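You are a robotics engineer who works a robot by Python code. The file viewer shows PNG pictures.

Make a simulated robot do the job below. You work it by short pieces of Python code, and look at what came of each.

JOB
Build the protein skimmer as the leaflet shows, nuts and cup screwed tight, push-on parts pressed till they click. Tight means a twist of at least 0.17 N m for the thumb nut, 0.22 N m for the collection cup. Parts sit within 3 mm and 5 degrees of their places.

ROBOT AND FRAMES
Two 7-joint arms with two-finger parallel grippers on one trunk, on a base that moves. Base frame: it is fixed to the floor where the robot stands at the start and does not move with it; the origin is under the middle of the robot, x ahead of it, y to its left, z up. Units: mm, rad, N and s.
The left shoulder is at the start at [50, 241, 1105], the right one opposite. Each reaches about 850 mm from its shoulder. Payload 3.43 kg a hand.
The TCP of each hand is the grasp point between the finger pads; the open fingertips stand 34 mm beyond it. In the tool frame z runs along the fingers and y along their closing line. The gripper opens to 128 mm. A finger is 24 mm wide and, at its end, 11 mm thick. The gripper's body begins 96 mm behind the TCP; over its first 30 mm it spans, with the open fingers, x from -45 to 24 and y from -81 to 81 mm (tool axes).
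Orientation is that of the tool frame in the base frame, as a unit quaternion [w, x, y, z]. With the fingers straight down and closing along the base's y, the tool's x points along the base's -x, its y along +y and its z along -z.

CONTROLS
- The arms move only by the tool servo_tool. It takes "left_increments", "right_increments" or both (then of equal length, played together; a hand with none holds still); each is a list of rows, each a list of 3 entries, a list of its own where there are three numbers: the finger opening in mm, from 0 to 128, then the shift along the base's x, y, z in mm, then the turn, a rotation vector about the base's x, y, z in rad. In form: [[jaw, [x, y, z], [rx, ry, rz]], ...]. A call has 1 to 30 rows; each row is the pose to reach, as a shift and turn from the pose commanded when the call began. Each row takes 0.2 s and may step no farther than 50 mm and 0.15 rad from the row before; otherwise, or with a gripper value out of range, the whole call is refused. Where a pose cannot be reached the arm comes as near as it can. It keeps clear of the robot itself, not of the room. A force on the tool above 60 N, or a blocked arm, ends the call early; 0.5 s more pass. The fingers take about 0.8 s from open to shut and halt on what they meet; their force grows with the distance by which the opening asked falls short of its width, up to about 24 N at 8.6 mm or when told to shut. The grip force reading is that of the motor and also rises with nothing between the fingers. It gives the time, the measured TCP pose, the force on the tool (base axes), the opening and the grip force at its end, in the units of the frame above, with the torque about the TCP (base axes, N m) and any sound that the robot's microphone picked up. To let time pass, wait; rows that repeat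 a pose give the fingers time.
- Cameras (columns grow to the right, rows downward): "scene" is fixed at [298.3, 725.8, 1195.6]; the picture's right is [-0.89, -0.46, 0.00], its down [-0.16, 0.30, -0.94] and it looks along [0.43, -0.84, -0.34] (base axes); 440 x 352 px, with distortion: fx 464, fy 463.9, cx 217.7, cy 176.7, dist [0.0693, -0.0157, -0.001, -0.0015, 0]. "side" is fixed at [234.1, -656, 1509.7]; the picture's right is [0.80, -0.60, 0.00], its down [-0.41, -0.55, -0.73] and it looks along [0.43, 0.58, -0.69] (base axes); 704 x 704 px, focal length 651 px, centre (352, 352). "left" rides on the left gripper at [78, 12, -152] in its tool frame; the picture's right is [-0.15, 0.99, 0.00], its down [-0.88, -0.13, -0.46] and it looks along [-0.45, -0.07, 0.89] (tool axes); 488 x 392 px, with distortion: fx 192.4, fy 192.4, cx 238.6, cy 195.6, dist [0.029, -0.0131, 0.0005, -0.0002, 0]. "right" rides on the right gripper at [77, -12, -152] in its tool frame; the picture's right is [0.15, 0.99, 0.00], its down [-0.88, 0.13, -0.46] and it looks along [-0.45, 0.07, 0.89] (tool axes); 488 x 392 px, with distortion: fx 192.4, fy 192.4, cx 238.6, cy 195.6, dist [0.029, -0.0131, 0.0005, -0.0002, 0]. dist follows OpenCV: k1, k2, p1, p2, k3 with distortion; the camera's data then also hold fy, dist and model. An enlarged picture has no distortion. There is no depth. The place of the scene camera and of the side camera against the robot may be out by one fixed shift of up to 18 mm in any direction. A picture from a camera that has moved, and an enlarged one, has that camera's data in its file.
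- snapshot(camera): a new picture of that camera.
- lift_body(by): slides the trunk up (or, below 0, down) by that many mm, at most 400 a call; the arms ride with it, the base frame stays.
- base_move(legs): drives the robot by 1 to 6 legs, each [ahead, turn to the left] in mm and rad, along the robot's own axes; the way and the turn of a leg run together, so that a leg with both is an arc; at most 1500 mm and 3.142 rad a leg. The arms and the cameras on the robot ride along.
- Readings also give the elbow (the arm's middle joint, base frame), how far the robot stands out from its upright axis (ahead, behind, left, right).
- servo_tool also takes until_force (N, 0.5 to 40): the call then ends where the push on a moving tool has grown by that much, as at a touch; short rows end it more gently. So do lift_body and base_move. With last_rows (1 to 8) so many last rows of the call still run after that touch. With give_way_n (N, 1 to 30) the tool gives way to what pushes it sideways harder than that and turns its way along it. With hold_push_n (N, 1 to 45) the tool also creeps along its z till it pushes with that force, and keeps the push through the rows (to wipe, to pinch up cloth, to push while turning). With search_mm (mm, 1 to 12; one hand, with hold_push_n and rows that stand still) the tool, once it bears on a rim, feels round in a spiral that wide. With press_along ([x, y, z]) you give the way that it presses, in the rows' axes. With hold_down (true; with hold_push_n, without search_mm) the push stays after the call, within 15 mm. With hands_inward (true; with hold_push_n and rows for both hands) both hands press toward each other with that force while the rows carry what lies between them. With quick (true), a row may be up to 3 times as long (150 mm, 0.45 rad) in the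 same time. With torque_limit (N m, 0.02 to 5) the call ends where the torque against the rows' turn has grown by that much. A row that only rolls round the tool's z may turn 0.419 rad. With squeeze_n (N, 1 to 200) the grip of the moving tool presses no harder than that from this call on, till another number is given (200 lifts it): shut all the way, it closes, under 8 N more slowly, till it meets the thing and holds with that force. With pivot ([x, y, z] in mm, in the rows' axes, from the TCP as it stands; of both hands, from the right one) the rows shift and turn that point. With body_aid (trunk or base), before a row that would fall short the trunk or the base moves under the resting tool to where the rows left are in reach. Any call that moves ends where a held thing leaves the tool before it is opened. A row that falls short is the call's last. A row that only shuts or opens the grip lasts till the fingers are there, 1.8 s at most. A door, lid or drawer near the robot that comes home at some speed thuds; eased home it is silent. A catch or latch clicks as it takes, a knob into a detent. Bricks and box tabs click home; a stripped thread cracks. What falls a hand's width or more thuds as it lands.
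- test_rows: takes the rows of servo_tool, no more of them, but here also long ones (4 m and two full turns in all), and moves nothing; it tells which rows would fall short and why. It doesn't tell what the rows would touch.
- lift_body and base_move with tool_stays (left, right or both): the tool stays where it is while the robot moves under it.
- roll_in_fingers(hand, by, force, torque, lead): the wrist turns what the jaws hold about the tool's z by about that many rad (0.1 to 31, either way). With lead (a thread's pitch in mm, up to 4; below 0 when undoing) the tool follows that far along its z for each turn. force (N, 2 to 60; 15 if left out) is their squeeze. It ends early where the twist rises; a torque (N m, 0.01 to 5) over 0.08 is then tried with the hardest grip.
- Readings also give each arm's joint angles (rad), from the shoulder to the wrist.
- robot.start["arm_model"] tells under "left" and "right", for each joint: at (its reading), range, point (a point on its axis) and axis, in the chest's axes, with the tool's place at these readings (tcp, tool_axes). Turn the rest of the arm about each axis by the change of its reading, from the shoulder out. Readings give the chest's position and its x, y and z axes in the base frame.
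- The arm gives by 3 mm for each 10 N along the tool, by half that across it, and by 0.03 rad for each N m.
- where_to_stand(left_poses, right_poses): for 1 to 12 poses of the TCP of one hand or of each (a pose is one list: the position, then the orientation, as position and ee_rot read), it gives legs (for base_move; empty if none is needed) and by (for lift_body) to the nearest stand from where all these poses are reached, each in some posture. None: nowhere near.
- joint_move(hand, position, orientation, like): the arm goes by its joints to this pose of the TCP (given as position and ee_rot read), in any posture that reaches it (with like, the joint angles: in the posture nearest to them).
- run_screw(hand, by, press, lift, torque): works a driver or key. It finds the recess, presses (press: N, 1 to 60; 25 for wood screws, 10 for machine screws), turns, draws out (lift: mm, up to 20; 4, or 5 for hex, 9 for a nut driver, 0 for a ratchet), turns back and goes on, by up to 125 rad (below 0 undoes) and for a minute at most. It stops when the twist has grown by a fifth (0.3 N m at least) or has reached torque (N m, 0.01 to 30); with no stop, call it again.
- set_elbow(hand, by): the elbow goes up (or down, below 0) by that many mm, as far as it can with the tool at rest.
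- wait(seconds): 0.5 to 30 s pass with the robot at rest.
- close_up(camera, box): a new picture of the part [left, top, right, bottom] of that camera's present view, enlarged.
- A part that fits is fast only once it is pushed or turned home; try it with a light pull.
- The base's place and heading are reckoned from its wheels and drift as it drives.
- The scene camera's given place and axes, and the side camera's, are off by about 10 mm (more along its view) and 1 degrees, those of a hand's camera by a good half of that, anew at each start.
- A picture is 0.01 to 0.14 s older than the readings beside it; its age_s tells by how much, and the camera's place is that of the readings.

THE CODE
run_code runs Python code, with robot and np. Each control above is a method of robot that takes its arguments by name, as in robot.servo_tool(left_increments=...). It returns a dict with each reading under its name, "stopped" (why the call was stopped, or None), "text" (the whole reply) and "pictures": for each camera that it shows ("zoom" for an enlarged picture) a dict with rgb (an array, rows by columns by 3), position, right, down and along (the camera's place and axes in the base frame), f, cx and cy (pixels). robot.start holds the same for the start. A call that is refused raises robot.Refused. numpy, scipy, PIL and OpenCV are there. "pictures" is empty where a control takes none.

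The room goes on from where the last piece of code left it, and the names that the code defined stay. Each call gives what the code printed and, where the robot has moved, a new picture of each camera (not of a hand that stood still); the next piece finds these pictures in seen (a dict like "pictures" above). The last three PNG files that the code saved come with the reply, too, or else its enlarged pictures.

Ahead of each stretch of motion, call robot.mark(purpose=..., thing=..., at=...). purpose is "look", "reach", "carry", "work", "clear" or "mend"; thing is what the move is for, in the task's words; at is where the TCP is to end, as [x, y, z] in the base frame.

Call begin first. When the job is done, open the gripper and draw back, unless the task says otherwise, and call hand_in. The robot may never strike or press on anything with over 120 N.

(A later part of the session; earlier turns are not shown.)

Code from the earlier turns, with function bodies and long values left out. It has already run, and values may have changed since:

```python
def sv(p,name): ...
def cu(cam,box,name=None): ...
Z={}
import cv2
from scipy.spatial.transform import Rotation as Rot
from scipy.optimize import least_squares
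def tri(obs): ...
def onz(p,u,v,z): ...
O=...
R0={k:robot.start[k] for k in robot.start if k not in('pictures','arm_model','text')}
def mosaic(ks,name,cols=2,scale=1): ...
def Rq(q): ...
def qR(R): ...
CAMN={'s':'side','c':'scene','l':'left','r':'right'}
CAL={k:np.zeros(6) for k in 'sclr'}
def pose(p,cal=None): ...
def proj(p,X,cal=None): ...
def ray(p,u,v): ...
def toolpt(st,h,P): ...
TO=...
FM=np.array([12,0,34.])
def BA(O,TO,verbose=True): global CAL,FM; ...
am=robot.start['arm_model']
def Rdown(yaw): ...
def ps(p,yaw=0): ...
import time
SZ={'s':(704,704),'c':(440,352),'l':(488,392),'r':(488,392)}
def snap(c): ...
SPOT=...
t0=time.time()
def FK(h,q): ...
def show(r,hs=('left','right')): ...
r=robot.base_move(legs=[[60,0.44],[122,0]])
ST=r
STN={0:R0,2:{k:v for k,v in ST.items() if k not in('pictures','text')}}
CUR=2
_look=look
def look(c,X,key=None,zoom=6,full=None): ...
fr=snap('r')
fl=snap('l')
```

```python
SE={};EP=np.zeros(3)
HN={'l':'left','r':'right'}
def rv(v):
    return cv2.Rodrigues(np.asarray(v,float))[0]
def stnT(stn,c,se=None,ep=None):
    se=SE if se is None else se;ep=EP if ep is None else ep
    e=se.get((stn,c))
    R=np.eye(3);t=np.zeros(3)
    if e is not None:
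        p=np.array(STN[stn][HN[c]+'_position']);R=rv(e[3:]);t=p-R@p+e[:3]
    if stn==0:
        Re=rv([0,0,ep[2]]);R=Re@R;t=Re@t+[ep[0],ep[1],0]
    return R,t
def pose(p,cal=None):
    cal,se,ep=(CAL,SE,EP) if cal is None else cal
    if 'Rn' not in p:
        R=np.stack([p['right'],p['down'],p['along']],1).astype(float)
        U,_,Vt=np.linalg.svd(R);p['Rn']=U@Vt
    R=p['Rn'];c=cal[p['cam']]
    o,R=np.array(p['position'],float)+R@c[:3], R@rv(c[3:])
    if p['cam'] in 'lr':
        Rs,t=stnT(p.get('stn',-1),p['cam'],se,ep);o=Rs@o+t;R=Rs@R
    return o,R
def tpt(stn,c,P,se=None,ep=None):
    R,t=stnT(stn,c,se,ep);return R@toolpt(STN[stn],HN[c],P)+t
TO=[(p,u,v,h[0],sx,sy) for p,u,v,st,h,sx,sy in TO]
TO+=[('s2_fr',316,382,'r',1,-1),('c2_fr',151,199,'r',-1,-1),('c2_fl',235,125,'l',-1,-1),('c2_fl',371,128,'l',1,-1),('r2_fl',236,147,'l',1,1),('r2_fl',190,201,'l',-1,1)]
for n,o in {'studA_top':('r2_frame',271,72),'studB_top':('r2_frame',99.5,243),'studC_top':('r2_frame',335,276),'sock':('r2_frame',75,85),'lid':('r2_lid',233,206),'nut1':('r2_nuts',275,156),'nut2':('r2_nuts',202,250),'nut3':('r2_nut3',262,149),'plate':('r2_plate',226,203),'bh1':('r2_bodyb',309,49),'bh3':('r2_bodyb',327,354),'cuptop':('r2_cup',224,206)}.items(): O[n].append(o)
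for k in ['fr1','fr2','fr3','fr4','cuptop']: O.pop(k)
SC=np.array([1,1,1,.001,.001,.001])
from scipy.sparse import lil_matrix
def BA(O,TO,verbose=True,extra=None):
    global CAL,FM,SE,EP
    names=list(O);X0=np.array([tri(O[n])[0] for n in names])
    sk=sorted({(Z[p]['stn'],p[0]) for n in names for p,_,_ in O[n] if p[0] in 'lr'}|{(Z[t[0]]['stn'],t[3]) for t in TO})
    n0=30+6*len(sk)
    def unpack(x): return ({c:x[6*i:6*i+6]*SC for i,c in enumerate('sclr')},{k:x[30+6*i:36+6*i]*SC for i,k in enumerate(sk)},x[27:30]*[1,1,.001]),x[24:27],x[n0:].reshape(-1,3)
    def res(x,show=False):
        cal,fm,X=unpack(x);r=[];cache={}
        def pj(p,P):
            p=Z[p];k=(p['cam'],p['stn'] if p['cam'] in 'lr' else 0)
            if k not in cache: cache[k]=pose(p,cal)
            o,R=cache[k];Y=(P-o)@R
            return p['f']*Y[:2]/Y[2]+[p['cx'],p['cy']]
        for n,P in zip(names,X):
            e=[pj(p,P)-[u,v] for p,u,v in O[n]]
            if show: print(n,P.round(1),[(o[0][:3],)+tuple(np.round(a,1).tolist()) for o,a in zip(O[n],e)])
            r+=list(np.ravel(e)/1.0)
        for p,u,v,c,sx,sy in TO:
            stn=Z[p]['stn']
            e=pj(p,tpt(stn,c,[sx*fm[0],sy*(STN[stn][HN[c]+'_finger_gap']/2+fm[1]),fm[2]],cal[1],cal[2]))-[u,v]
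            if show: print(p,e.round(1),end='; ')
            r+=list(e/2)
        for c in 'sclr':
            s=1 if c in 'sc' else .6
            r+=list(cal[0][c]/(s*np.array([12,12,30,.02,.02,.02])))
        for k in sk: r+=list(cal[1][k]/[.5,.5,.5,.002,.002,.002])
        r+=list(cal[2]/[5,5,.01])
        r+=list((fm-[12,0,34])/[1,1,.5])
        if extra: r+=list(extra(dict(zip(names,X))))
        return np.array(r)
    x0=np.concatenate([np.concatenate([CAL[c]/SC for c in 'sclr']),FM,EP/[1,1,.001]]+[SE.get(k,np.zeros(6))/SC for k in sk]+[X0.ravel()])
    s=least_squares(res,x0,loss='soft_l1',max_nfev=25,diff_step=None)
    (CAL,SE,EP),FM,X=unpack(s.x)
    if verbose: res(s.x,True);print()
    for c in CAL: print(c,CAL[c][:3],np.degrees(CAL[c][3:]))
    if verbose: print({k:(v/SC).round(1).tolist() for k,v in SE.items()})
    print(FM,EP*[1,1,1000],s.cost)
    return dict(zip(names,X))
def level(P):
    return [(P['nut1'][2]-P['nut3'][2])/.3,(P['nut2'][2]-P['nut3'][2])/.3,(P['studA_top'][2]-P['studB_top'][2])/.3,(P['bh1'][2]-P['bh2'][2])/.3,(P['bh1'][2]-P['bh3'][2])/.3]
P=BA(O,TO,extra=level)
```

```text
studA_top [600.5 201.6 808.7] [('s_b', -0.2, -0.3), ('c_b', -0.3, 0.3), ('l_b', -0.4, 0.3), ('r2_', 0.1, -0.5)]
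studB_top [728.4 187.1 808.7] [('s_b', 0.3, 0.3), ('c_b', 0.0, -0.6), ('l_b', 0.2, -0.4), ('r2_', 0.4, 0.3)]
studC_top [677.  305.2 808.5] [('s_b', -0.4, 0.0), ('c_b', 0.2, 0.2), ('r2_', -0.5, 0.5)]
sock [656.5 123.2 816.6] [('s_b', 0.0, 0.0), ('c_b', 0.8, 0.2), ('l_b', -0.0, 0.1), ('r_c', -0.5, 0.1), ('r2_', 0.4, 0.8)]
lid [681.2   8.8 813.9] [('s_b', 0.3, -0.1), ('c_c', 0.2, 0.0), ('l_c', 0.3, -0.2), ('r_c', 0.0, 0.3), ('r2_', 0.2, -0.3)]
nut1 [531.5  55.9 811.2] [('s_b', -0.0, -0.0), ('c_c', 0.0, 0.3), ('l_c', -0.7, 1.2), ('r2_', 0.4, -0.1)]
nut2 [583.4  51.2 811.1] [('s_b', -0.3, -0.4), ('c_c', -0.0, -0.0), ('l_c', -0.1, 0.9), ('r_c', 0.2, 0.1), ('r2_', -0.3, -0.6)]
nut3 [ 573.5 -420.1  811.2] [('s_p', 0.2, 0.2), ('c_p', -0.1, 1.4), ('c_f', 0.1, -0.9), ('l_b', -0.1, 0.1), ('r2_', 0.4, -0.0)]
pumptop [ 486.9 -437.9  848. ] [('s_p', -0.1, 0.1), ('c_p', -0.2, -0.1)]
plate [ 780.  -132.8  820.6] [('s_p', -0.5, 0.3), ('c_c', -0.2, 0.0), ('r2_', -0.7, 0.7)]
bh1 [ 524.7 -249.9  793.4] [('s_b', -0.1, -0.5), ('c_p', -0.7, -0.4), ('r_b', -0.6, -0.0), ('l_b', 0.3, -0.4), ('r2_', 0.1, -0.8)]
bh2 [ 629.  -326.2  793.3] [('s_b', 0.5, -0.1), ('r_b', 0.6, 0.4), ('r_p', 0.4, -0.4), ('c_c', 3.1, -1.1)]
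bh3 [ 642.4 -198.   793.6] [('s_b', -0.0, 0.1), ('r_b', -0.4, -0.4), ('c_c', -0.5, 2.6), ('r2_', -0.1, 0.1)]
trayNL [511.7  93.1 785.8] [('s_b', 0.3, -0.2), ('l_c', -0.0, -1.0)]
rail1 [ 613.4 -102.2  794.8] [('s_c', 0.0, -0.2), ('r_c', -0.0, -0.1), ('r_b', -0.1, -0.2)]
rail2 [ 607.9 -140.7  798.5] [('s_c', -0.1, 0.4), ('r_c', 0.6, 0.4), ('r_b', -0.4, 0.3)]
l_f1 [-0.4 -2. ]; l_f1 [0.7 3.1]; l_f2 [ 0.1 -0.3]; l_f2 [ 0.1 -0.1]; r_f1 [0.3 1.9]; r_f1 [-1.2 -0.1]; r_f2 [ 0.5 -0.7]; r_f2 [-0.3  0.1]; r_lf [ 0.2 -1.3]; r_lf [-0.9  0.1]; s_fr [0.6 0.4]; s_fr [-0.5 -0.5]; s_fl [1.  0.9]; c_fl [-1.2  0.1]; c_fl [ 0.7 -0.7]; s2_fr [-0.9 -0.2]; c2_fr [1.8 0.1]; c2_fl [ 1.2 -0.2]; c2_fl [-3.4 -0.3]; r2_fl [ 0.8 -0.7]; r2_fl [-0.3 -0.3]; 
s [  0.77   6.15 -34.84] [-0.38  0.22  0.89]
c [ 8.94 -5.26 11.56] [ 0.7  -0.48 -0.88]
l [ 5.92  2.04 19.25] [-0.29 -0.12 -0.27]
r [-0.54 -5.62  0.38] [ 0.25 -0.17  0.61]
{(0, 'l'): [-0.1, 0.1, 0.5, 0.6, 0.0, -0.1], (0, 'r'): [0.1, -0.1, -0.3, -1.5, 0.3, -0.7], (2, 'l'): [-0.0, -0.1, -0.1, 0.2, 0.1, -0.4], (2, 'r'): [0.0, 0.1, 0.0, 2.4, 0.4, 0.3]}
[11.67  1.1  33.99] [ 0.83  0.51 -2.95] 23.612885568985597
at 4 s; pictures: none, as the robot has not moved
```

```python
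from scipy.ndimage import map_coordinates, gaussian_filter
class G:
    """primitives in a part's frame; cam is the camera's place there"""
    def __init__(s,cam): s.cam=cam;s.L=[]
    def circ(s,r,z,part='full',c=(0,0),n=None):
        a0=np.arctan2(s.cam[1]-c[1],s.cam[0]-c[0])
        rs={'full':[(-180,174)],'front':[(-80,80)],'back':[(100,260)]}.get(part) if isinstance(part,str) else part
        for lo,hi in rs:
            a=a0+np.radians(np.linspace(lo,hi,n or max(5,int((hi-lo)/8))))
            s.L.append((np.stack([c[0]+r*np.cos(a),c[1]+r*np.sin(a),z+0*a],1),np.stack([-np.sin(a),np.cos(a),0*a],1)))
    def sil(s,r,z0,z1,c=(0,0),n=8):
        d=s.cam[:2]-np.array(c);a0=np.arctan2(d[1],d[0]);da=np.arccos(min(1,r/np.linalg.norm(d)))
        for a in(a0-da,a0+da):
            s.seg([c[0]+r*np.cos(a),c[1]+r*np.sin(a),z0],[c[0]+r*np.cos(a),c[1]+r*np.sin(a),z1],n)
    def seg(s,A,B,n=12):
        A=np.array(A,float);B=np.array(B,float);t=np.linspace(.1,.9,n)[:,None]
        s.L.append((A+(B-A)*t,np.tile((B-A)/np.linalg.norm(B-A),(n,1))))
def partT(q): return rv(np.radians([q.get('rx',0),q.get('ry',0),0]))@rv([0,0,np.radians(q.get('yaw',0))]),np.array([q['x'],q['y'],q['z']])
def mpts(model,q,p,want3=False):
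    R,t=partT(q);g=G(R.T@(pose(p)[0]-t));g.c=p['cam'];model(g,q)
    X=np.concatenate([l[0] for l in g.L])@R.T+t;T=np.concatenate([l[1] for l in g.L])@R.T
    uv=proj(p,X)
    if not want3: return uv
    d=proj(p,X+.05*T)-uv;d/=np.linalg.norm(d,axis=1)[:,None]+1e-12
    return uv,d,X
def hidden(p,X,m=1.0):
    """points hidden by a finger of either hand"""
    st=STN.get(p.get('stn'));out=np.zeros(len(X),bool)
    if st is None: return out
    o=pose(p)[0]
    for h in('left','right'):
        R=Rq(st[h+'_ee_rot']);t=np.array(st[h+'_position']);g=st[h+'_finger_gap']/2
        a=(o-t)@R;d=(X-t)@R-a
        bx=[([-12-m,g-m+1,-96],[12+m,g+13+m,34+m]),([-12-m,-g-13-m,-96],[12+m,-g+m-1,34+m]),([-14,g,-96],[14,g+20,0]),([-14,-g-20,-96],[14,-g,0]),([-45,-81,-200],[24,81,-96])]
        for lo,hi in bx:
            t1=(np.array(lo)-a)/d;t2=(np.array(hi)-a)/d
            tn=np.minimum(t1,t2).max(1);tf=np.maximum(t1,t2).min(1)
            out|=(tn<tf)&(tn<1)&(tf>0)
    return out
def edges(p,uv,d,k,thr=2.5):
    if 'sm' not in p: p['sm']=gaussian_filter(np.sqrt(p['rgb'].astype('float32')*255),(.8,.8,0))
    n=np.stack([-d[:,1],d[:,0]],1);s=np.arange(-k-1,k+1.01,.5);pr=0
    for w in(-1.5,0,1.5):
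        Q=uv[:,None]+n[:,None]*s[None,:,None]+w*d[:,None]
        pr=pr+np.stack([map_coordinates(p['sm'][...,c],[Q[...,1],Q[...,0]],order=1,mode='nearest') for c in range(3)],-1)/3
    g=np.linalg.norm(pr[:,2:]-pr[:,:-2],axis=-1);s=s[1:-1]
    pk=(g[:,1:-1]>=g[:,:-2])&(g[:,1:-1]>=g[:,2:])
    sc=np.where(pk,np.sqrt(g[:,1:-1])*np.exp(-.5*(s[1:-1]/k)**2),0)
    i=sc.argmax(1)+1;j=np.arange(len(uv));a,b,c=g[j,i-1],g[j,i],g[j,i+1]
    off=s[i]+.5*np.clip(.5*(a-c)/(a-2*b+c-1e-9),-.5,.5)
    H,W=p['rgb'].shape[:2]
    ok=(sc.max(1)>0)&(b>thr)&(uv[:,0]>3)&(uv[:,0]<W-4)&(uv[:,1]>3)&(uv[:,1]<H-4)
    return uv+n*off[:,None],n,ok
def fit(model,q,free,pics,ks=(8,5,3,2),shift=False,out=None,quiet=False):
    q=dict(q);free=free.split();ps=[Z[p] for p in pics];sh=np.zeros((len(ps),2))
    for k in ks:
        E=[]
        for p,s in zip(ps,sh):
            uv,d,X=mpts(model,q,p,True);e,n,ok=edges(p,uv+s,d,k);E.append((e,n,ok&~hidden(p,X)))
        q0=np.array([q.get(f,0) for f in free],float)
        def res(x):
            qq=dict(q,**dict(zip(free,x)));S=x[len(free):].reshape(-1,2) if shift else sh
            r=[(((mpts(model,qq,p)+s-e)*n).sum(1))[ok] for p,(e,n,ok),s in zip(ps,E,S)]
            return np.concatenate(r+[.1*(x[:len(free)]-q0),.5*S.ravel()])
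        s=least_squares(res,np.concatenate([q0,sh.ravel() if shift else []]),loss='cauchy',f_scale=max(.6,k/4),max_nfev=30)
        q.update(zip(free,s.x))
        if shift: sh=s.x[len(free):].reshape(-1,2)
    if not quiet: print({f:round(float(q[f]),2) for f in free},'med %.2f'%np.median(abs(s.fun)),'n',[int(e[2].sum()) for e in E],sh.round(1).tolist() if shift else '')
    if out is not None:
        for p,s in zip(ps,sh): out.append(overlay(model,q,p,s))
    q['obs']=[(pn,)+tuple(proj(p,np.array([q['x'],q['y'],q['z']]))+s) for pn,p,s in zip(pics,ps,sh)]
    return q
def overlay(model,q,p,s=0,size=380):
    if isinstance(p,str):p=Z[p]
    uv,d,X=mpts(model,q,p,True);uv=uv+s;hd=hidden(p,X)
    H,W=p['rgb'].shape[:2];lo=np.clip(uv.min(0),0,[W,H]);hi=np.clip(uv.max(0),0,[W,H]);c=(lo+hi)/2;w=(hi-lo).max()+40;k=size/w
    M=np.array([[k,0,size/2-k*c[0]],[0,k,size/2-k*c[1]]])
    im=cv2.warpAffine((255*(p['rgb']/255.)**.75).astype('uint8'),M,(size,size),flags=cv2.INTER_CUBIC)
    for (u,v),h in zip(uv@M[:,:2].T+M[:,2],hd):
        if abs(u)<5000 and abs(v)<5000: cv2.circle(im,(int(u*16),int(v*16)),12,(255,255,0) if h else (0,255,0),-1,cv2.LINE_AA,4)
    return im
def m_gask(g,q): g.circ(q['ro'],0);g.circ(q['ri'],0);g.circ(q['ro'],-q['h'],[(-60,60)]);g.circ(q['ri'],-q['h'],[(120,240)])
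def m_neck(g,q):
    g.circ(q['ri'],0);g.circ(q['ro'],-q['ch'],'front');g.sil(q['ro'],-2,-q['h']);g.circ(q['rf'],-q['h'],[(-110,110)]);g.circ(q['rf'],-q['h']-q['hf'],'front')
def m_lid(g,q):
    g.circ(q['rk'],0,'front');g.sil(q['rk'],0,-q['hk']);g.circ(q['R'],-q['hk']);g.circ(q['R'],-q['hk']-q['t'],[(-60,60)])
def m_plate(g,q):
    g.sil(q['rk'],-2,-q['hk']);g.circ(q['rk'],-q['hk'],'front');g.circ(q['R'],-q['hk']);g.circ(q['R'],-q['hk']-q['t'],[(-60,60)]);g.circ(q['rk']-1.5,0,[(150,210)])
def m_pipe(g,q):
    g.circ(q['ri'],0);g.sil(q['r'],-2,-q['h']);g.circ(q['rf'],-q['h'],[(-110,110)]);g.circ(q['rf'],-q['h']-q['hf'],'front');g.circ(q['r'],-q['h'],'front');g.sil(q['r'],-35,-q['L'],n=30);g.circ(q['r'],-q['L']+1,'front')
def m_cap(g,q):
    g.circ(q['r'],-q['h'],'front');g.sil(q['r'],-14,-q['h']);g.circ(q['rt'],0)
def m_cup(g,q):
    g.circ(q['R'],0);g.circ(q['Ri'],0);g.sil(q['R'],0,-q['h']);g.circ(q['R'],-q['h']-q['t'],'front')
    if g.c in 'sc': g.circ(q['rc'],-q['H'],[(-50,50)])
def m_nut(g,q):
    g.circ(q['rt'],0,'back');g.sil(q['r'],-2,-q['h'])
    if g.c in 'sc': g.circ(q['rb'],-q['H'],[(-60,60)])
    if g.c=='c': g.sil(q['rb'],-17,-q['H'])
Q={};o=[]
Q['gask']=fit(m_gask,dict(x=755,y=-368,z=790,ro=34,ri=27,h=4),'x y z ro ri h',['s1_gask','c1_gask','r2_gask'],ks=(12,8,5,3,2),out=o,shift=True)
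X=tri([('s1_bodyt',355,283),('r2_bodyt',193,192)])[0];print(X)
Q['neck']=fit(m_neck,dict(x=X[0],y=X[1],z=X[2],ro=26,ri=22,h=22,ch=1.2,rf=34,hf=5),'x y z ro ri h ch rf hf',['s1_bodyt','c2_bodyt','r2_bodyt'],ks=(12,8,5,3,2),out=o,shift=True)
Q['lid']=fit(m_lid,dict(x=681.2,y=8.8,z=814,rk=12,hk=16,R=45,t=4),'x y z rk hk R t',['s1_lid','c1_lid','r2_lid'],out=o,shift=True)
Q['plate']=fit(m_plate,dict(x=780,y=-132.8,z=820.6,rk=7.5,hk=15,R=35,t=3),'x y z rk hk R t',['s1_plate','c1_plate','r2_plate'],out=o,shift=True)
mosaic(o,'a.png',3);o=[]
X=tri([('s1_pipet',380,255),('c1_pipet',229,112)])[0];print(X)
Q['pipe']=fit(m_pipe,dict(x=X[0],y=X[1],z=X[2],ri=9,r=12.5,h=16,rf=18,hf=7,L=X[2]-786),'x y z ri r h rf hf L',['s1_pipet','c2_pipet','s2_pipeb','c1_gask'],ks=(12,8,5,3,2),out=o)
Q['cap']=fit(m_cap,dict(x=793,y=-5,z=811,r=16,rt=15.5,h=25),'x y z r rt h',['s1_cap','c1_cap','r2_cap'],out=o,shift=True)
Q['cup']=fit(m_cup,dict(x=552,y=-51,z=869,R=44,Ri=41,h=60,t=3,rc=33,H=83),'x y z R Ri h rc H',['s1_cup','c2_cup','r2_cup'],out=o,shift=True)
Q['nut1']=fit(m_nut,dict(x=531.5,y=55.9,z=811,rt=10.3,r=11.7,h=14,rb=8,H=25),'x y z rt r rb H',['s1_nuts','c1_nuts'],out=o)
mosaic(o,'b.png',4)
```

```text
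{'x': 753.68, 'y': -368.58, 'z': 791.18, 'ro': 35.67, 'ri': 28.69, 'h': 4.39} med 0.09 n [118, 118, 118] [[-0.7, -0.7], [0.9, -0.5], [-0.4, 0.1]]
[ 598.11 -258.36  988.91]
{'x': 598.81, 'y': -257.91, 'z': 988.29, 'ro': 28.16, 'ri': 24.02, 'h': 22.1, 'ch': -1.66, 'rf': 36.21, 'hf': 6.08} med 0.14 n [118, 125, 115] [[-0.0, -2.3], [-0.0, -0.2], [-0.8, -0.3]]
{'x': 681.12, 'y': 8.79, 'z': 814.33, 'rk': 12.97, 'hk': 16.03, 'R': 46.18, 't': 4.03} med 0.12 n [95, 95, 89] [[-0.2, 0.6], [-0.3, 0.6], [-0.8, 0.4]]
{'x': 780.26, 'y': -132.69, 'z': 820.82, 'rk': 7.92, 'hk': 15.04, 'R': 33.64, 't': 6.48} med 0.23 n [62, 91, 55] [[-0.6, 0.2], [-0.1, 0.3], [-0.4, 0.8]]
[ 736.86 -441.94  977.97]
{'x': 736.8, 'y': -441.93, 'z': 978.44, 'ri': 9.37, 'r': 12.52, 'h': 16.15, 'rf': 18.09, 'hf': 8.2, 'L': 191.56} med 0.38 n [165, 155, 76, 50] 
{'x': 792.07, 'y': -5.5, 'z': 813.09, 'r': 17.78, 'rt': 18.7, 'h': 26.46} med 0.34 n [79, 73, 80] [[-0.7, 0.2], [-0.1, -0.1], [-1.2, 0.4]]
{'x': 551.93, 'y': -50.61, 'z': 870.01, 'R': 44.17, 'Ri': 41.11, 'h': 59.54, 'rc': 35.25, 'H': 82.58} med 0.13 n [135, 130, 123] [[-0.6, 0.2], [-0.1, 0.6], [-0.9, 0.8]]
{'x': 531.31, 'y': 56.37, 'z': 811.2, 'rt': 11.6, 'r': 12.31, 'rb': 8.82, 'H': 24.15} med 0.26 n [50, 67]
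at 4 s; pictures: a.png, b.png
```

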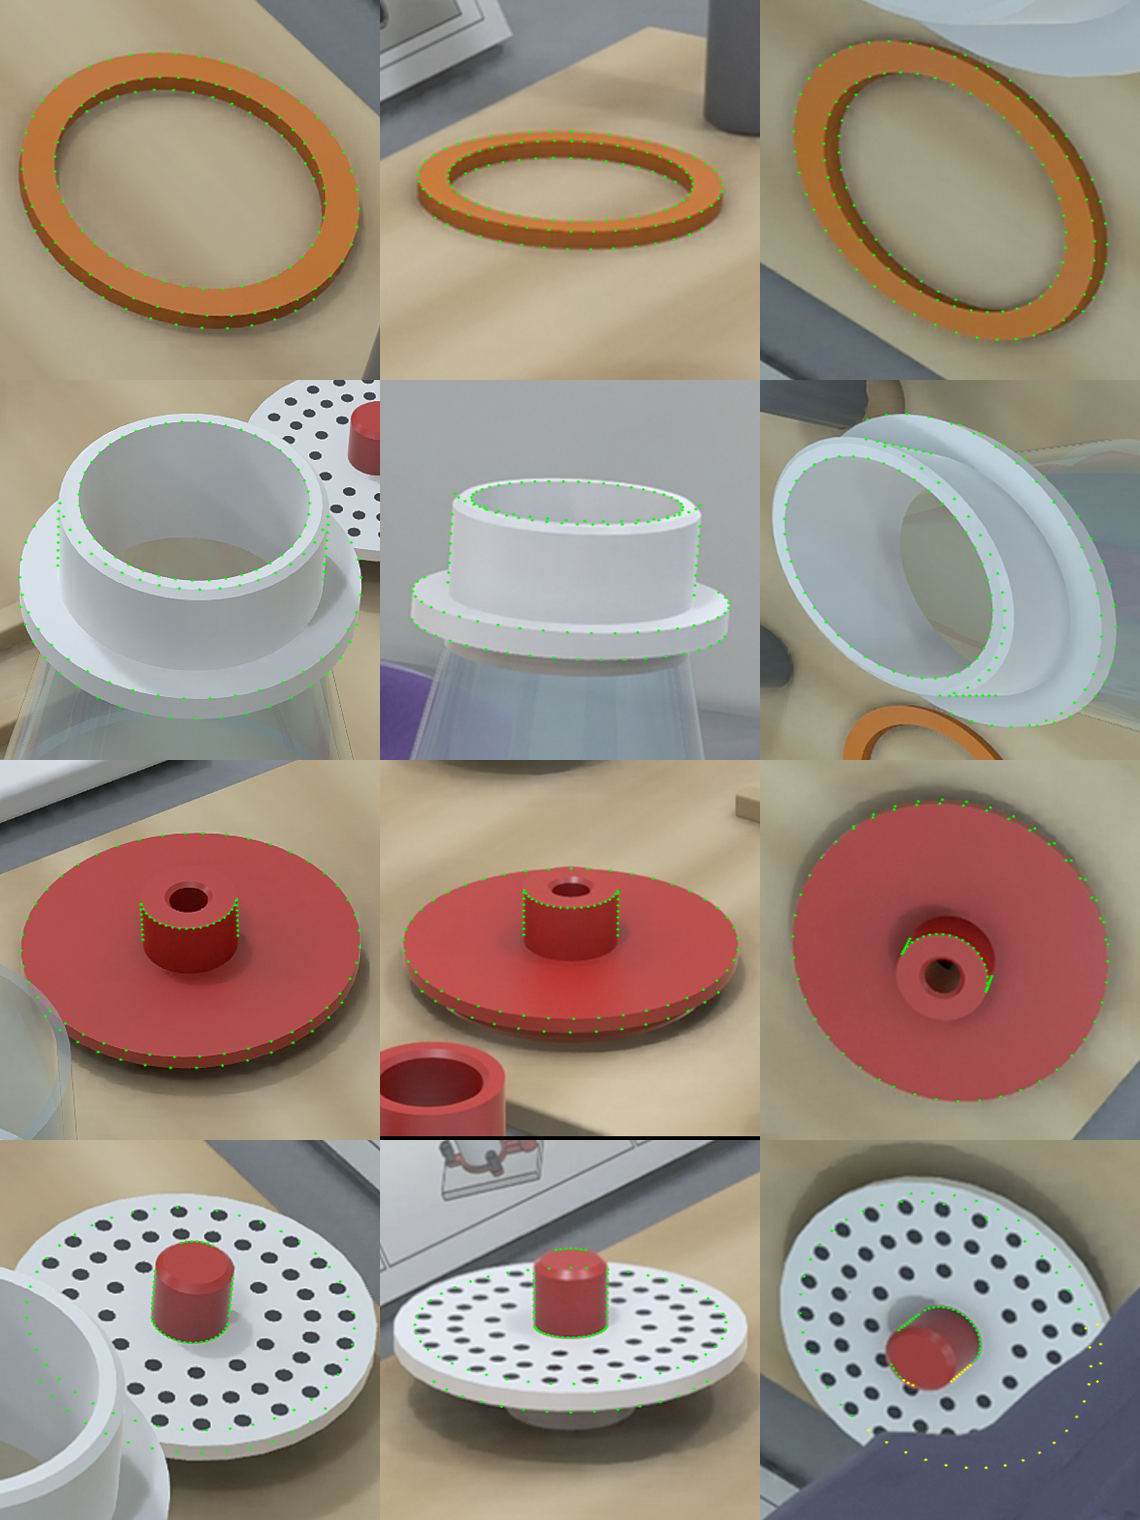

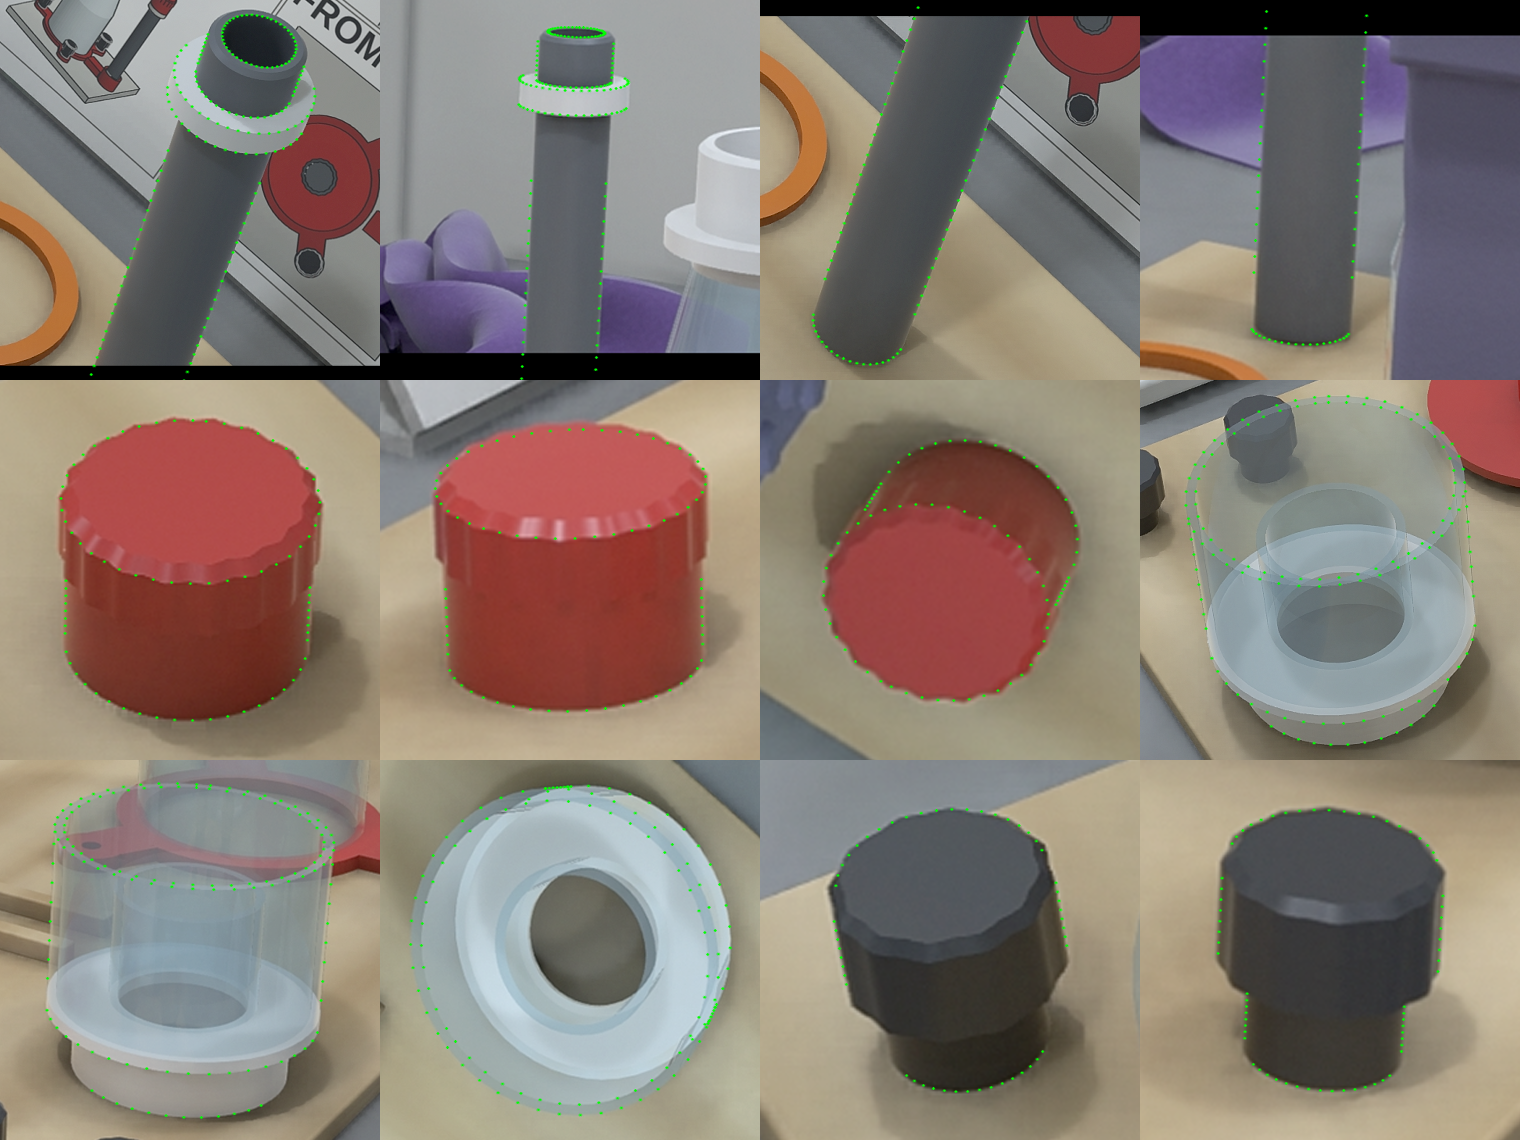

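```python
def m_neck(g,q):
    g.circ(q['ri'],0);g.sil(q['ro'],-2,-q['h']);g.circ(q['rf'],-q['h'],[(-110,110)]);g.circ(q['rf'],-q['h']-q['hf'],'front')
def m_cap(g,q):
    g.circ(q['r'],-q['h'],'front');g.sil(q['r'],-15,-q['h']);g.circ(q['rt'],-1.5,'front');g.circ(q['rt']-1.5,0,[(140,220)])
def m_pump(g,q):
    a,b,h,rr=q['a'],q['b'],q['h'],q['rr'];hs=q['hs']
    g.sil(q['rs'],-2,-hs);g.circ(q['rs']-1.5,0,[(140,220)]);g.circ(q['rs'],-hs,'front')
    # silhouette of a rounded box
    lo=np.array([-a+rr,-b+rr,-hs-h+rr]);hi=np.array([a-rr,b-rr,-hs-rr])
    for ax in range(3):
        o1,o2=[i for i in range(3) if i!=ax]
        for s1 in(-1,1):
            for s2 in(-1,1):
                A=np.zeros(3);A[o1]=(hi if s1>0 else lo)[o1];A[o2]=(hi if s2>0 else lo)[o2];B=A.copy();A[ax]=lo[ax];B[ax]=hi[ax]
                v=g.cam-A;v[ax]=0;v/=np.linalg.norm(v);n=np.cross(v,np.eye(3)[ax])
                for sg in(1,-1):
                    m=n*sg
                    if m[o1]*s1>0 and m[o2]*s2>0: g.seg(A+rr*m,B+rr*m)
STUD=[(np.cos(np.radians(a)),np.sin(np.radians(a))) for a in(210,330,90)]
def m_studs(g,q):
    for s in STUD:
        c=np.array(s)*q['Rs'];g.sil(q['rs'],1,q['hs']-1,c=c,n=10);g.circ(q['rs'],0,'front',c=c,n=6)
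def m_sock(g,q):
    c=(0,-q['d']);g.circ(q['ro'],q['hk'],c=c);g.sil(q['ro'],0,q['hk'],c=c)
def m_frame(g,q):
    a,b,h=q['a'],q['b'],q['hf']
    for (A,B,n) in [((a,-b),(a,b),(1,0)),((-a,-b),(-a,b),(-1,0)),((-a,b),(a,b),(0,1)),((-a,-b),(a,-b),(0,-1))]:
        A,B,n=map(np.array,(A,B,n));fr=(g.cam[:2]-A)@n>0;w=q['w']
        g.seg([*A,0 if fr else h],[*B,0 if fr else h]);g.seg([*(A-w*n),h if fr else 0],[*(B-w*n),h if fr else 0])
def m_base(g,q): m_studs(g,q);m_sock(g,q);m_frame(g,q)
def m_flange(g,q):
    for s in STUD:
        c=np.array(s)*q['Rs'];g.circ(q['rh'],0,c=c,n=16)
        a0=np.degrees(np.arctan2(s[1],s[0])-np.arctan2(g.cam[1]-c[1],g.cam[0]-c[0]))
        g.circ(q['re'],0,[(a0-80,a0+80)],c=c,n=16)
    g.circ(q['R'],0,'front')
def m_sil(g,q):
    g.circ(q['r']-2,0,'back');g.sil(q['r'],-3,-q['h']);g.circ(q['r'],-q['h'],'front')
o=[]
Q['neck']=fit(m_neck,Q['neck'],'x y z ro ri h rf hf',['s1_bodyt','c2_bodyt','r2_bodyt'],shift=True)
Q['plate']=fit(m_plate,dict(Q['plate'],R=38,t=4),'x y z rk hk R t',['s1_plate','c1_plate','r2_plate'],ks=(5,3,2),shift=True)
Q['cap']=fit(m_cap,dict(Q['cap'],z=815,h=28),'x y z r rt h',['s1_cap','c1_cap','r2_cap'],shift=True)
Q['pump']=fit(m_pump,dict(x=486.9,y=-437.9,z=848,yaw=-6,a=21,b=24,h=50,rr=4,hs=12,rs=8),'x y z yaw a b h hs rs',['s1_pump','c1_pump'],ks=(15,10,6,4,2),out=o)
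Q['sil']=fit(m_sil,dict(x=618,y=-424,z=848,r=15,h=46),'x y z r h',['s1_nut3','r2_sil'],ks=(15,10,6,4),out=o)
mosaic(o,'a.png',4);o=[]
Q['base']=fit(m_base,dict(x=668.6,y=231.3,z=793,yaw=-6.4,Rs=74.3,rs=3,hs=16,d=108.6,ro=18,hk=24,a=25,b=27.5,hf=8,w=3),'x y z yaw Rs rs d ro hk a b hf w',['s1_frame','s1_sock','c2_frame','r2_frame','l2_frame'],out=o,shift=True)
Q['flange']=fit(m_flange,dict(x=598.7,y=-258,z=793.4,yaw=-36,Rs=74.3,rh=3.5,re=11,R=50),'x y z yaw Rs rh re R',['s_body','r2_bodyb','c2_bodyb'],out=o,shift=True)
mosaic(o,'b.png',4)
```

```text
{'x': 598.84, 'y': -257.87, 'z': 988.3, 'ro': 28.18, 'ri': 24.02, 'h': 22.11, 'rf': 36.21, 'hf': 6.08} med 0.12 n [106, 107, 106] [[0.0, -2.1], [0.1, -0.3], [-0.9, -0.4]]
{'x': 780.26, 'y': -132.51, 'z': 820.8, 'rk': 7.9, 'hk': 15.11, 'R': 38.18, 't': 4.16} med 0.12 n [84, 99, 68] [[-0.1, 0.4], [0.1, 0.1], [-0.9, 0.5]]
{'x': 792.04, 'y': -5.49, 'z': 814.71, 'r': 17.77, 'rt': 18.83, 'h': 27.98} med 0.29 n [66, 66, 66] [[-0.6, 0.6], [-0.2, 0.1], [-1.5, 0.5]]
{'x': 487.07, 'y': -438.37, 'z': 848.44, 'yaw': -2.33, 'a': 20.78, 'b': 23.78, 'h': 47.64, 'hs': 12.83, 'rs': 7.98} med 0.25 n [118, 112] 
{'x': 617.35, 'y': -424.04, 'z': 841.6, 'r': 15.99, 'h': 38.49} med 0.42 n [54, 56] 
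{'x': 668.68, 'y': 231.91, 'z': 792.55, 'yaw': -6.4, 'Rs': 74.42, 'rs': 2.84, 'd': 108.5, 'ro': 18.03, 'hk': 24.12, 'a': 24.93, 'b': 27.75, 'hf': 6.98, 'w': 2.83} med 0.27 n [223, 227, 199, 233, 184] [[-0.2, -0.4], [-0.1, -0.4], [0.2, -1.5], [-1.0, 1.0], [-1.9, 0.4]]
{'x': 599.13, 'y': -257.85, 'z': 793.03, 'yaw': -36.16, 'Rs': 74.46, 'rh': 3.74, 're': 13.07, 'R': 53.29} med 0.11 n [110, 91, 109] [[-0.9, 0.2], [-0.6, -0.2], [1.0, -0.3]]
at 4 s; pictures: a.png, b.png
```

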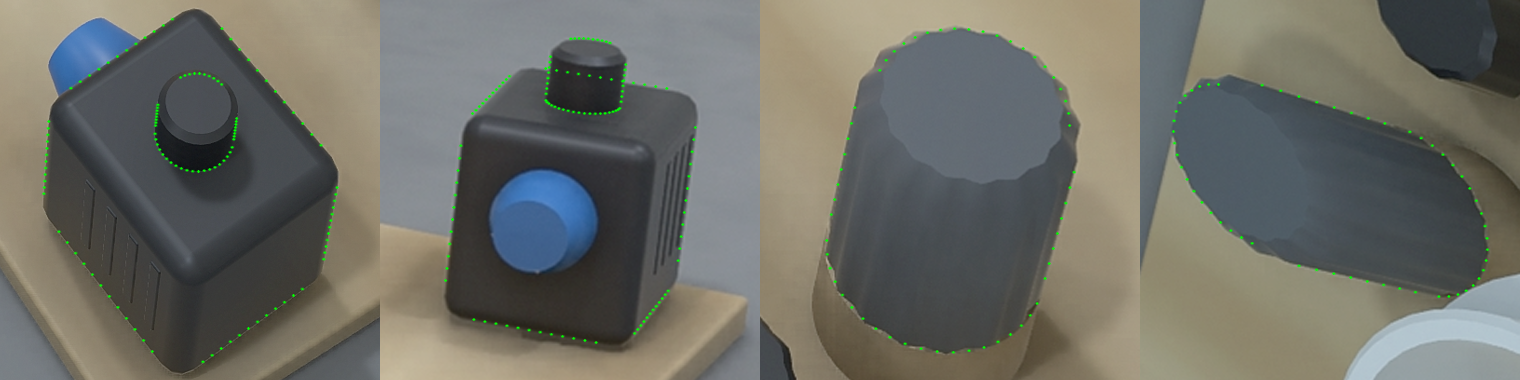

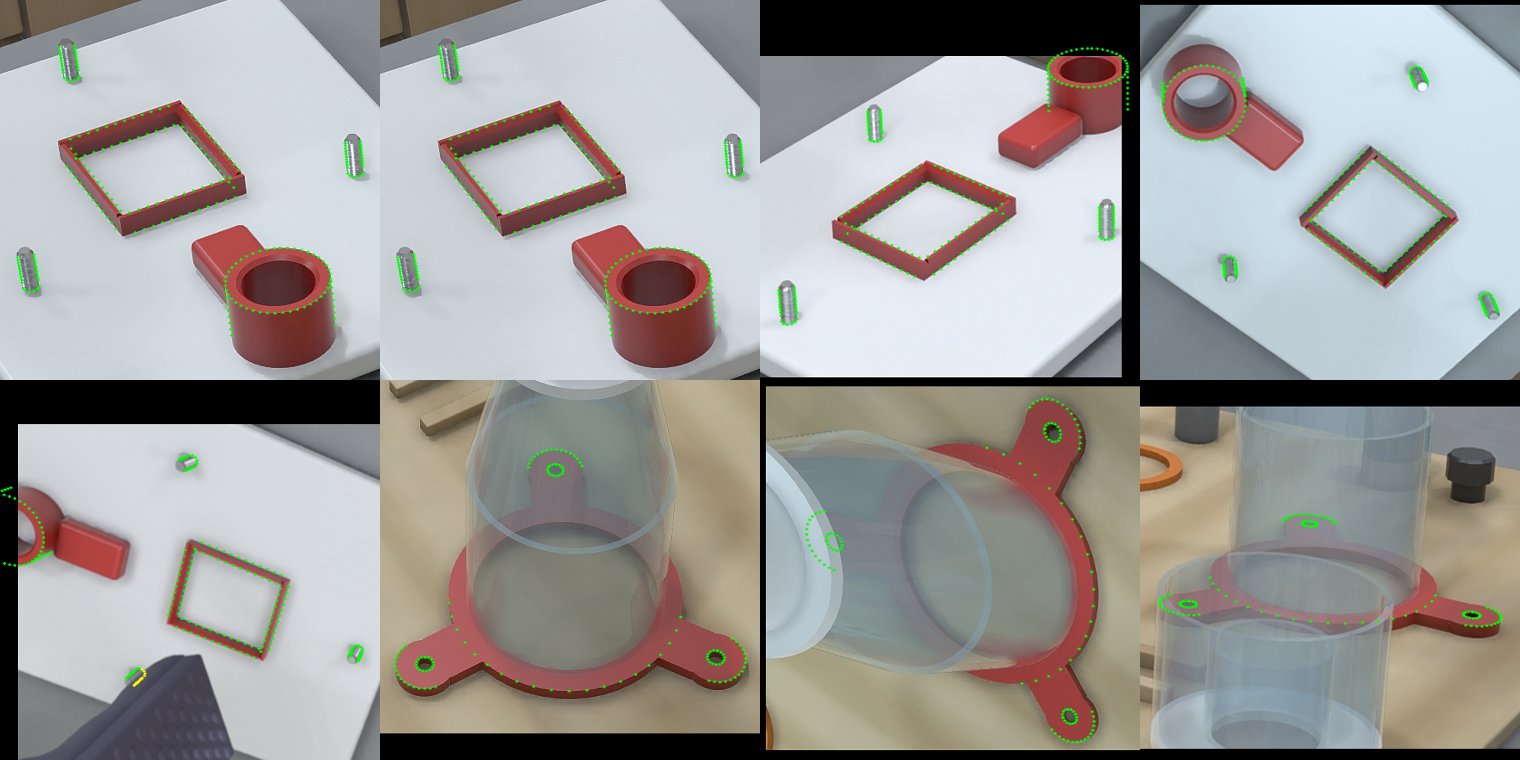

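```python
for n in ['gask','neck','lid','plate','cap','cup','base','flange']: O['f_'+n]=Q[n]['obs']
for n in ['rail1','rail2','trayNL']: O.pop(n)
O['bh2']=O['bh2'][:3];O['bh3']=[a for a in O['bh3'] if a[0]!='c_cup']
def level(P):
    return [(P['nut1'][2]-P['nut3'][2])/.3,(P['nut2'][2]-P['nut3'][2])/.3,(P['studA_top'][2]-P['studB_top'][2])/.3,(P['bh1'][2]-P['bh2'][2])/.3,(P['bh1'][2]-P['bh3'][2])/.3]+list((P['f_neck']-P['f_flange'])[:2]/.15)
P=BA(O,TO,extra=level,verbose=False);print({k:v.round(1).tolist() for k,v in P.items()})
from scipy.ndimage import gaussian_filter1d
from scipy.spatial.transform import Slerp
def upd(r):
    global ST,CUR
    ST=r;CUR+=1;STN[CUR]={k:v for k,v in r.items() if k not in('pictures','text')};return r
def pos(h='right'): return np.array(ST[h+'_position'],float)
def ori(h='right'): return Rq(ST[h+'_ee_rot'])
def path(h,wps,v=45,w=.135,blend=25,n=None,acc=16,jaw0=None):
    """wps: (position, yaw or matrix or None, jaw); a rounded path with smooth speed"""
    p0,R0_=pos(h),ori(h);Ps=[p0];Rs=[R0_];J=[JAW[h] if jaw0 is None else jaw0]
    for p,y,j in wps:
        Ps.append(np.array(p,float));Rs.append(Rs[-1] if y is None else Rdown(y) if np.isscalar(y) else y);J.append(J[-1] if j is None else j)
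    Ps=np.array(Ps);Rr=Rot.from_matrix(np.array(Rs))
    L=np.maximum(np.maximum(np.linalg.norm(np.diff(Ps,axis=0),axis=1),(Rr[1:]*Rr[:-1].inv()).magnitude()*v/w),.01);S=np.r_[0,np.cumsum(L)]
    s=np.linspace(0,S[-1],600);D=np.stack([np.interp(s,S,Ps[:,i]) for i in range(3)],1)
    if len(wps)>1 and blend:
        E=np.concatenate([2*D[0]-D[:0:-1],D,2*D[-1]-D[-2::-1]]);D=gaussian_filter1d(E,min(140,blend/(s[1]-s[0])),axis=0)[599:1199]
    N=1
    while True:
        k=np.arange(N);sp=np.minimum(v,np.minimum((k+1)*acc,(N-k-.4)*acc*.8))
        if sp.sum()>=S[-1] and (n is None or N>=n): break
        N+=1
    t=np.minimum(np.cumsum(sp)/sp.sum()*S[-1],S[-1]);Rt=Slerp(S,Rr)(t)
    return [[float(np.interp(a,S,J)),[float(np.interp(a,s,D[:,i])-p0[i]) for i in range(3)],(R*Rr[0].inv()).as_rotvec().tolist()] for a,R in zip(t,Rt)]
JAW={'left':128,'right':128}
def servo(rows=None,left=None,quiet=False,**kw):
    a={}
    if rows: a['right_increments']=rows;JAW['right']=rows[-1][0]
    if left: a['left_increments']=left;JAW['left']=left[-1][0]
    r=upd(robot.servo_tool(**a,**kw))
    if not quiet: rep(r,[h for h,x in(('right',rows),('left',left)) if x])
    return r
def rep(r,hs=('right',)):
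    show(r,hs)
    for l in r['text'].split('\n'):
        if not l.startswith(('t:','left_','right_','trunk','robot x','stands','chest')): print('  >>',l)
rr=path('right',[([500,-250,1100],-60,85),([487,-438,1020],-92.3,70),([487,-438,900],-92.3,70)])
ll=path('left',[([350,380,1140],None,128)],n=len(rr))
print(len(rr),robot.test_rows(right_increments=rr,left_increments=ll)['text'])
print(np.array([pos()+a[1] for a in rr]).round())
```

```text
s [  0.52   6.81 -34.69] [-0.34  0.24  0.89]
c [ 8.96 -5.26 11.95] [ 0.71 -0.48 -0.86]
l [ 5.82  1.99 19.26] [-0.3  -0.09 -0.26]
r [-0.58 -5.58  0.35] [ 0.25 -0.16  0.61]
[11.67  1.1  33.99] [ 0.87  0.51 -3.22] 20.960267395077373
{'studA_top': [600.5, 201.5, 809.0], 'studB_top': [728.4, 187.0, 809.0], 'studC_top': [677.1, 305.0, 808.8], 'sock': [656.5, 123.1, 816.8], 'lid': [681.2, 8.7, 814.0], 'nut1': [531.6, 55.8, 811.3], 'nut2': [583.5, 51.2, 811.2], 'nut3': [573.5, -420.1, 811.3], 'pumptop': [486.9, -437.9, 848.1], 'plate': [780.0, -132.8, 820.7], 'bh1': [524.7, -249.9, 793.5], 'bh2': [628.8, -326.3, 793.6], 'bh3': [642.5, -198.0, 793.5], 'f_gask': [753.4, -368.5, 791.6], 'f_neck': [598.8, -257.8, 988.7], 'f_lid': [681.2, 8.7, 814.3], 'f_plate': [780.3, -132.6, 821.0], 'f_cap': [792.1, -5.6, 814.9], 'f_cup': [552.0, -50.6, 870.0], 'f_base': [668.7, 231.5, 793.3], 'f_flange': [598.8, -257.9, 793.4]}
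21 every row is in reach
[[ 537.   23. 1173.]
 [ 535.    5. 1168.]
 [ 531.  -20. 1162.]
 [ 528.  -46. 1155.]
 [ 524.  -71. 1148.]
 [ 521.  -96. 1141.]
 [ 518. -122. 1135.]
 [ 514. -147. 1128.]
 [ 511. -172. 1121.]
 [ 507. -197. 1114.]
 [ 504. -223. 1107.]
 [ 500. -251. 1099.]
 [ 497. -288. 1084.]
 [ 495. -328. 1067.]
 [ 492. -369. 1049.]
 [ 489. -409. 1031.]
 [ 487. -434. 1003.]
 [ 487. -438.  961.]
 [ 487. -438.  928.]
 [ 487. -438.  908.]
 [ 487. -438.  900.]]
at 4 s; pictures: scene, side
```

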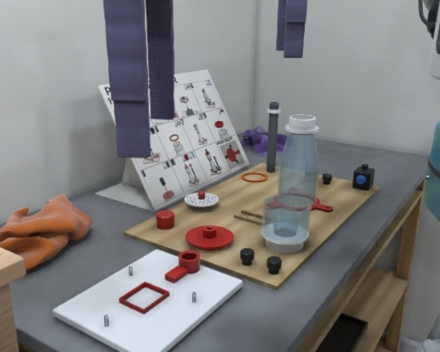

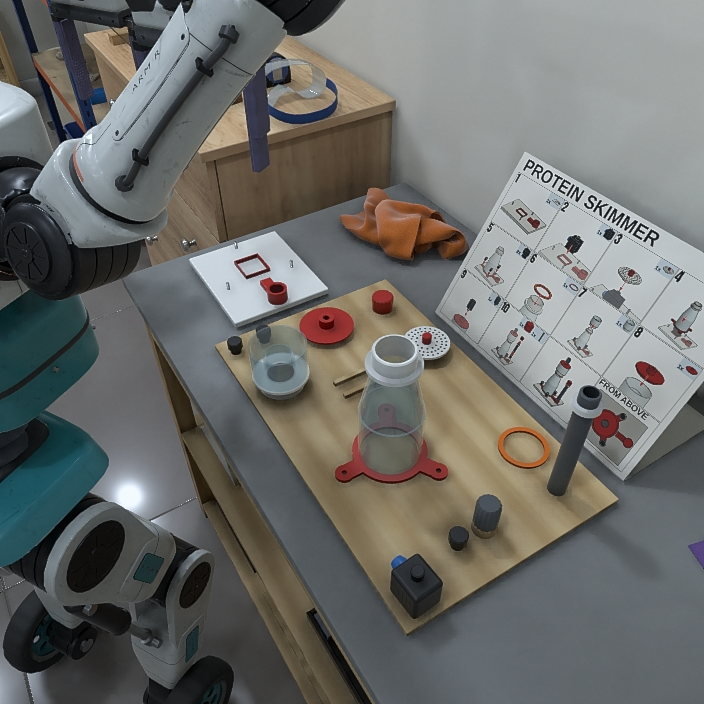

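```python
robot.mark(purpose='reach',thing='pump',at=[487,-438,837])
rr=path('right',[([500,-250,1100],-60,85),([487,-438,1020],-92.3,70),([487,-438,880],-92.3,66)])
ll=path('left',[([350,380,1140],None,128)],n=len(rr))
r=servo(rr,ll)
def views(name,X,cams='scr',zoom=None):
    ks=[]
    for c in cams:
        k='%s%d_%s'%(c,CUR,name);look(c,X,k,zoom=(zoom or {}).get(c,6 if c in 'scl' else 3));ks.append(k)
    return ks
ks=views('pump',[487,-438,825],zoom={'s':5})
o=[];q=fit(m_pump,Q['pump'],'x y z yaw',ks,out=o,shift=True,ks=(12,8,5,3,2));mosaic(o,'a.png',3);mosaic(ks,'b.png',3)
```

```text
t 9.8 stopped None
right [488.6, -436.1, 880.5] yaw -92.43 tilt [-0.16  0.  ] F [-0.3, 0.1, 0.0] T [-0.02, 0.01, 0.02] gap 67.9 0.0 q [1.424, 2.443, -1.824, 2.018, -1.618, 1.21, -1.517] elb [209.5, -421.2, 1224.2]
left [349.7, 379.3, 1140.1] yaw 25.41 tilt [-0.03  0.11] F [-0.9, 0.0, 0.1] T [-0.02, -0.01, -0.02] gap 127.9 0.1 q [2.044, 0.951, -1.393, 2.21, -0.998, 1.836, -1.78] elb [162.9, 596.5, 1285.2]
  >> left joints allow a turn about the tool's z of: [1.222, -5.236]
  >> right joints allow a turn about the tool's z of: [4.538, -1.396]
{'x': 487.24, 'y': -438.46, 'z': 848.23, 'yaw': -2.31} med 0.36 n [86, 112, 85] [[-1.0, -0.4], [0.7, -0.3], [6.2, 1.5]]
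at 10 s; pictures: scene, right, left, side, a.png
```

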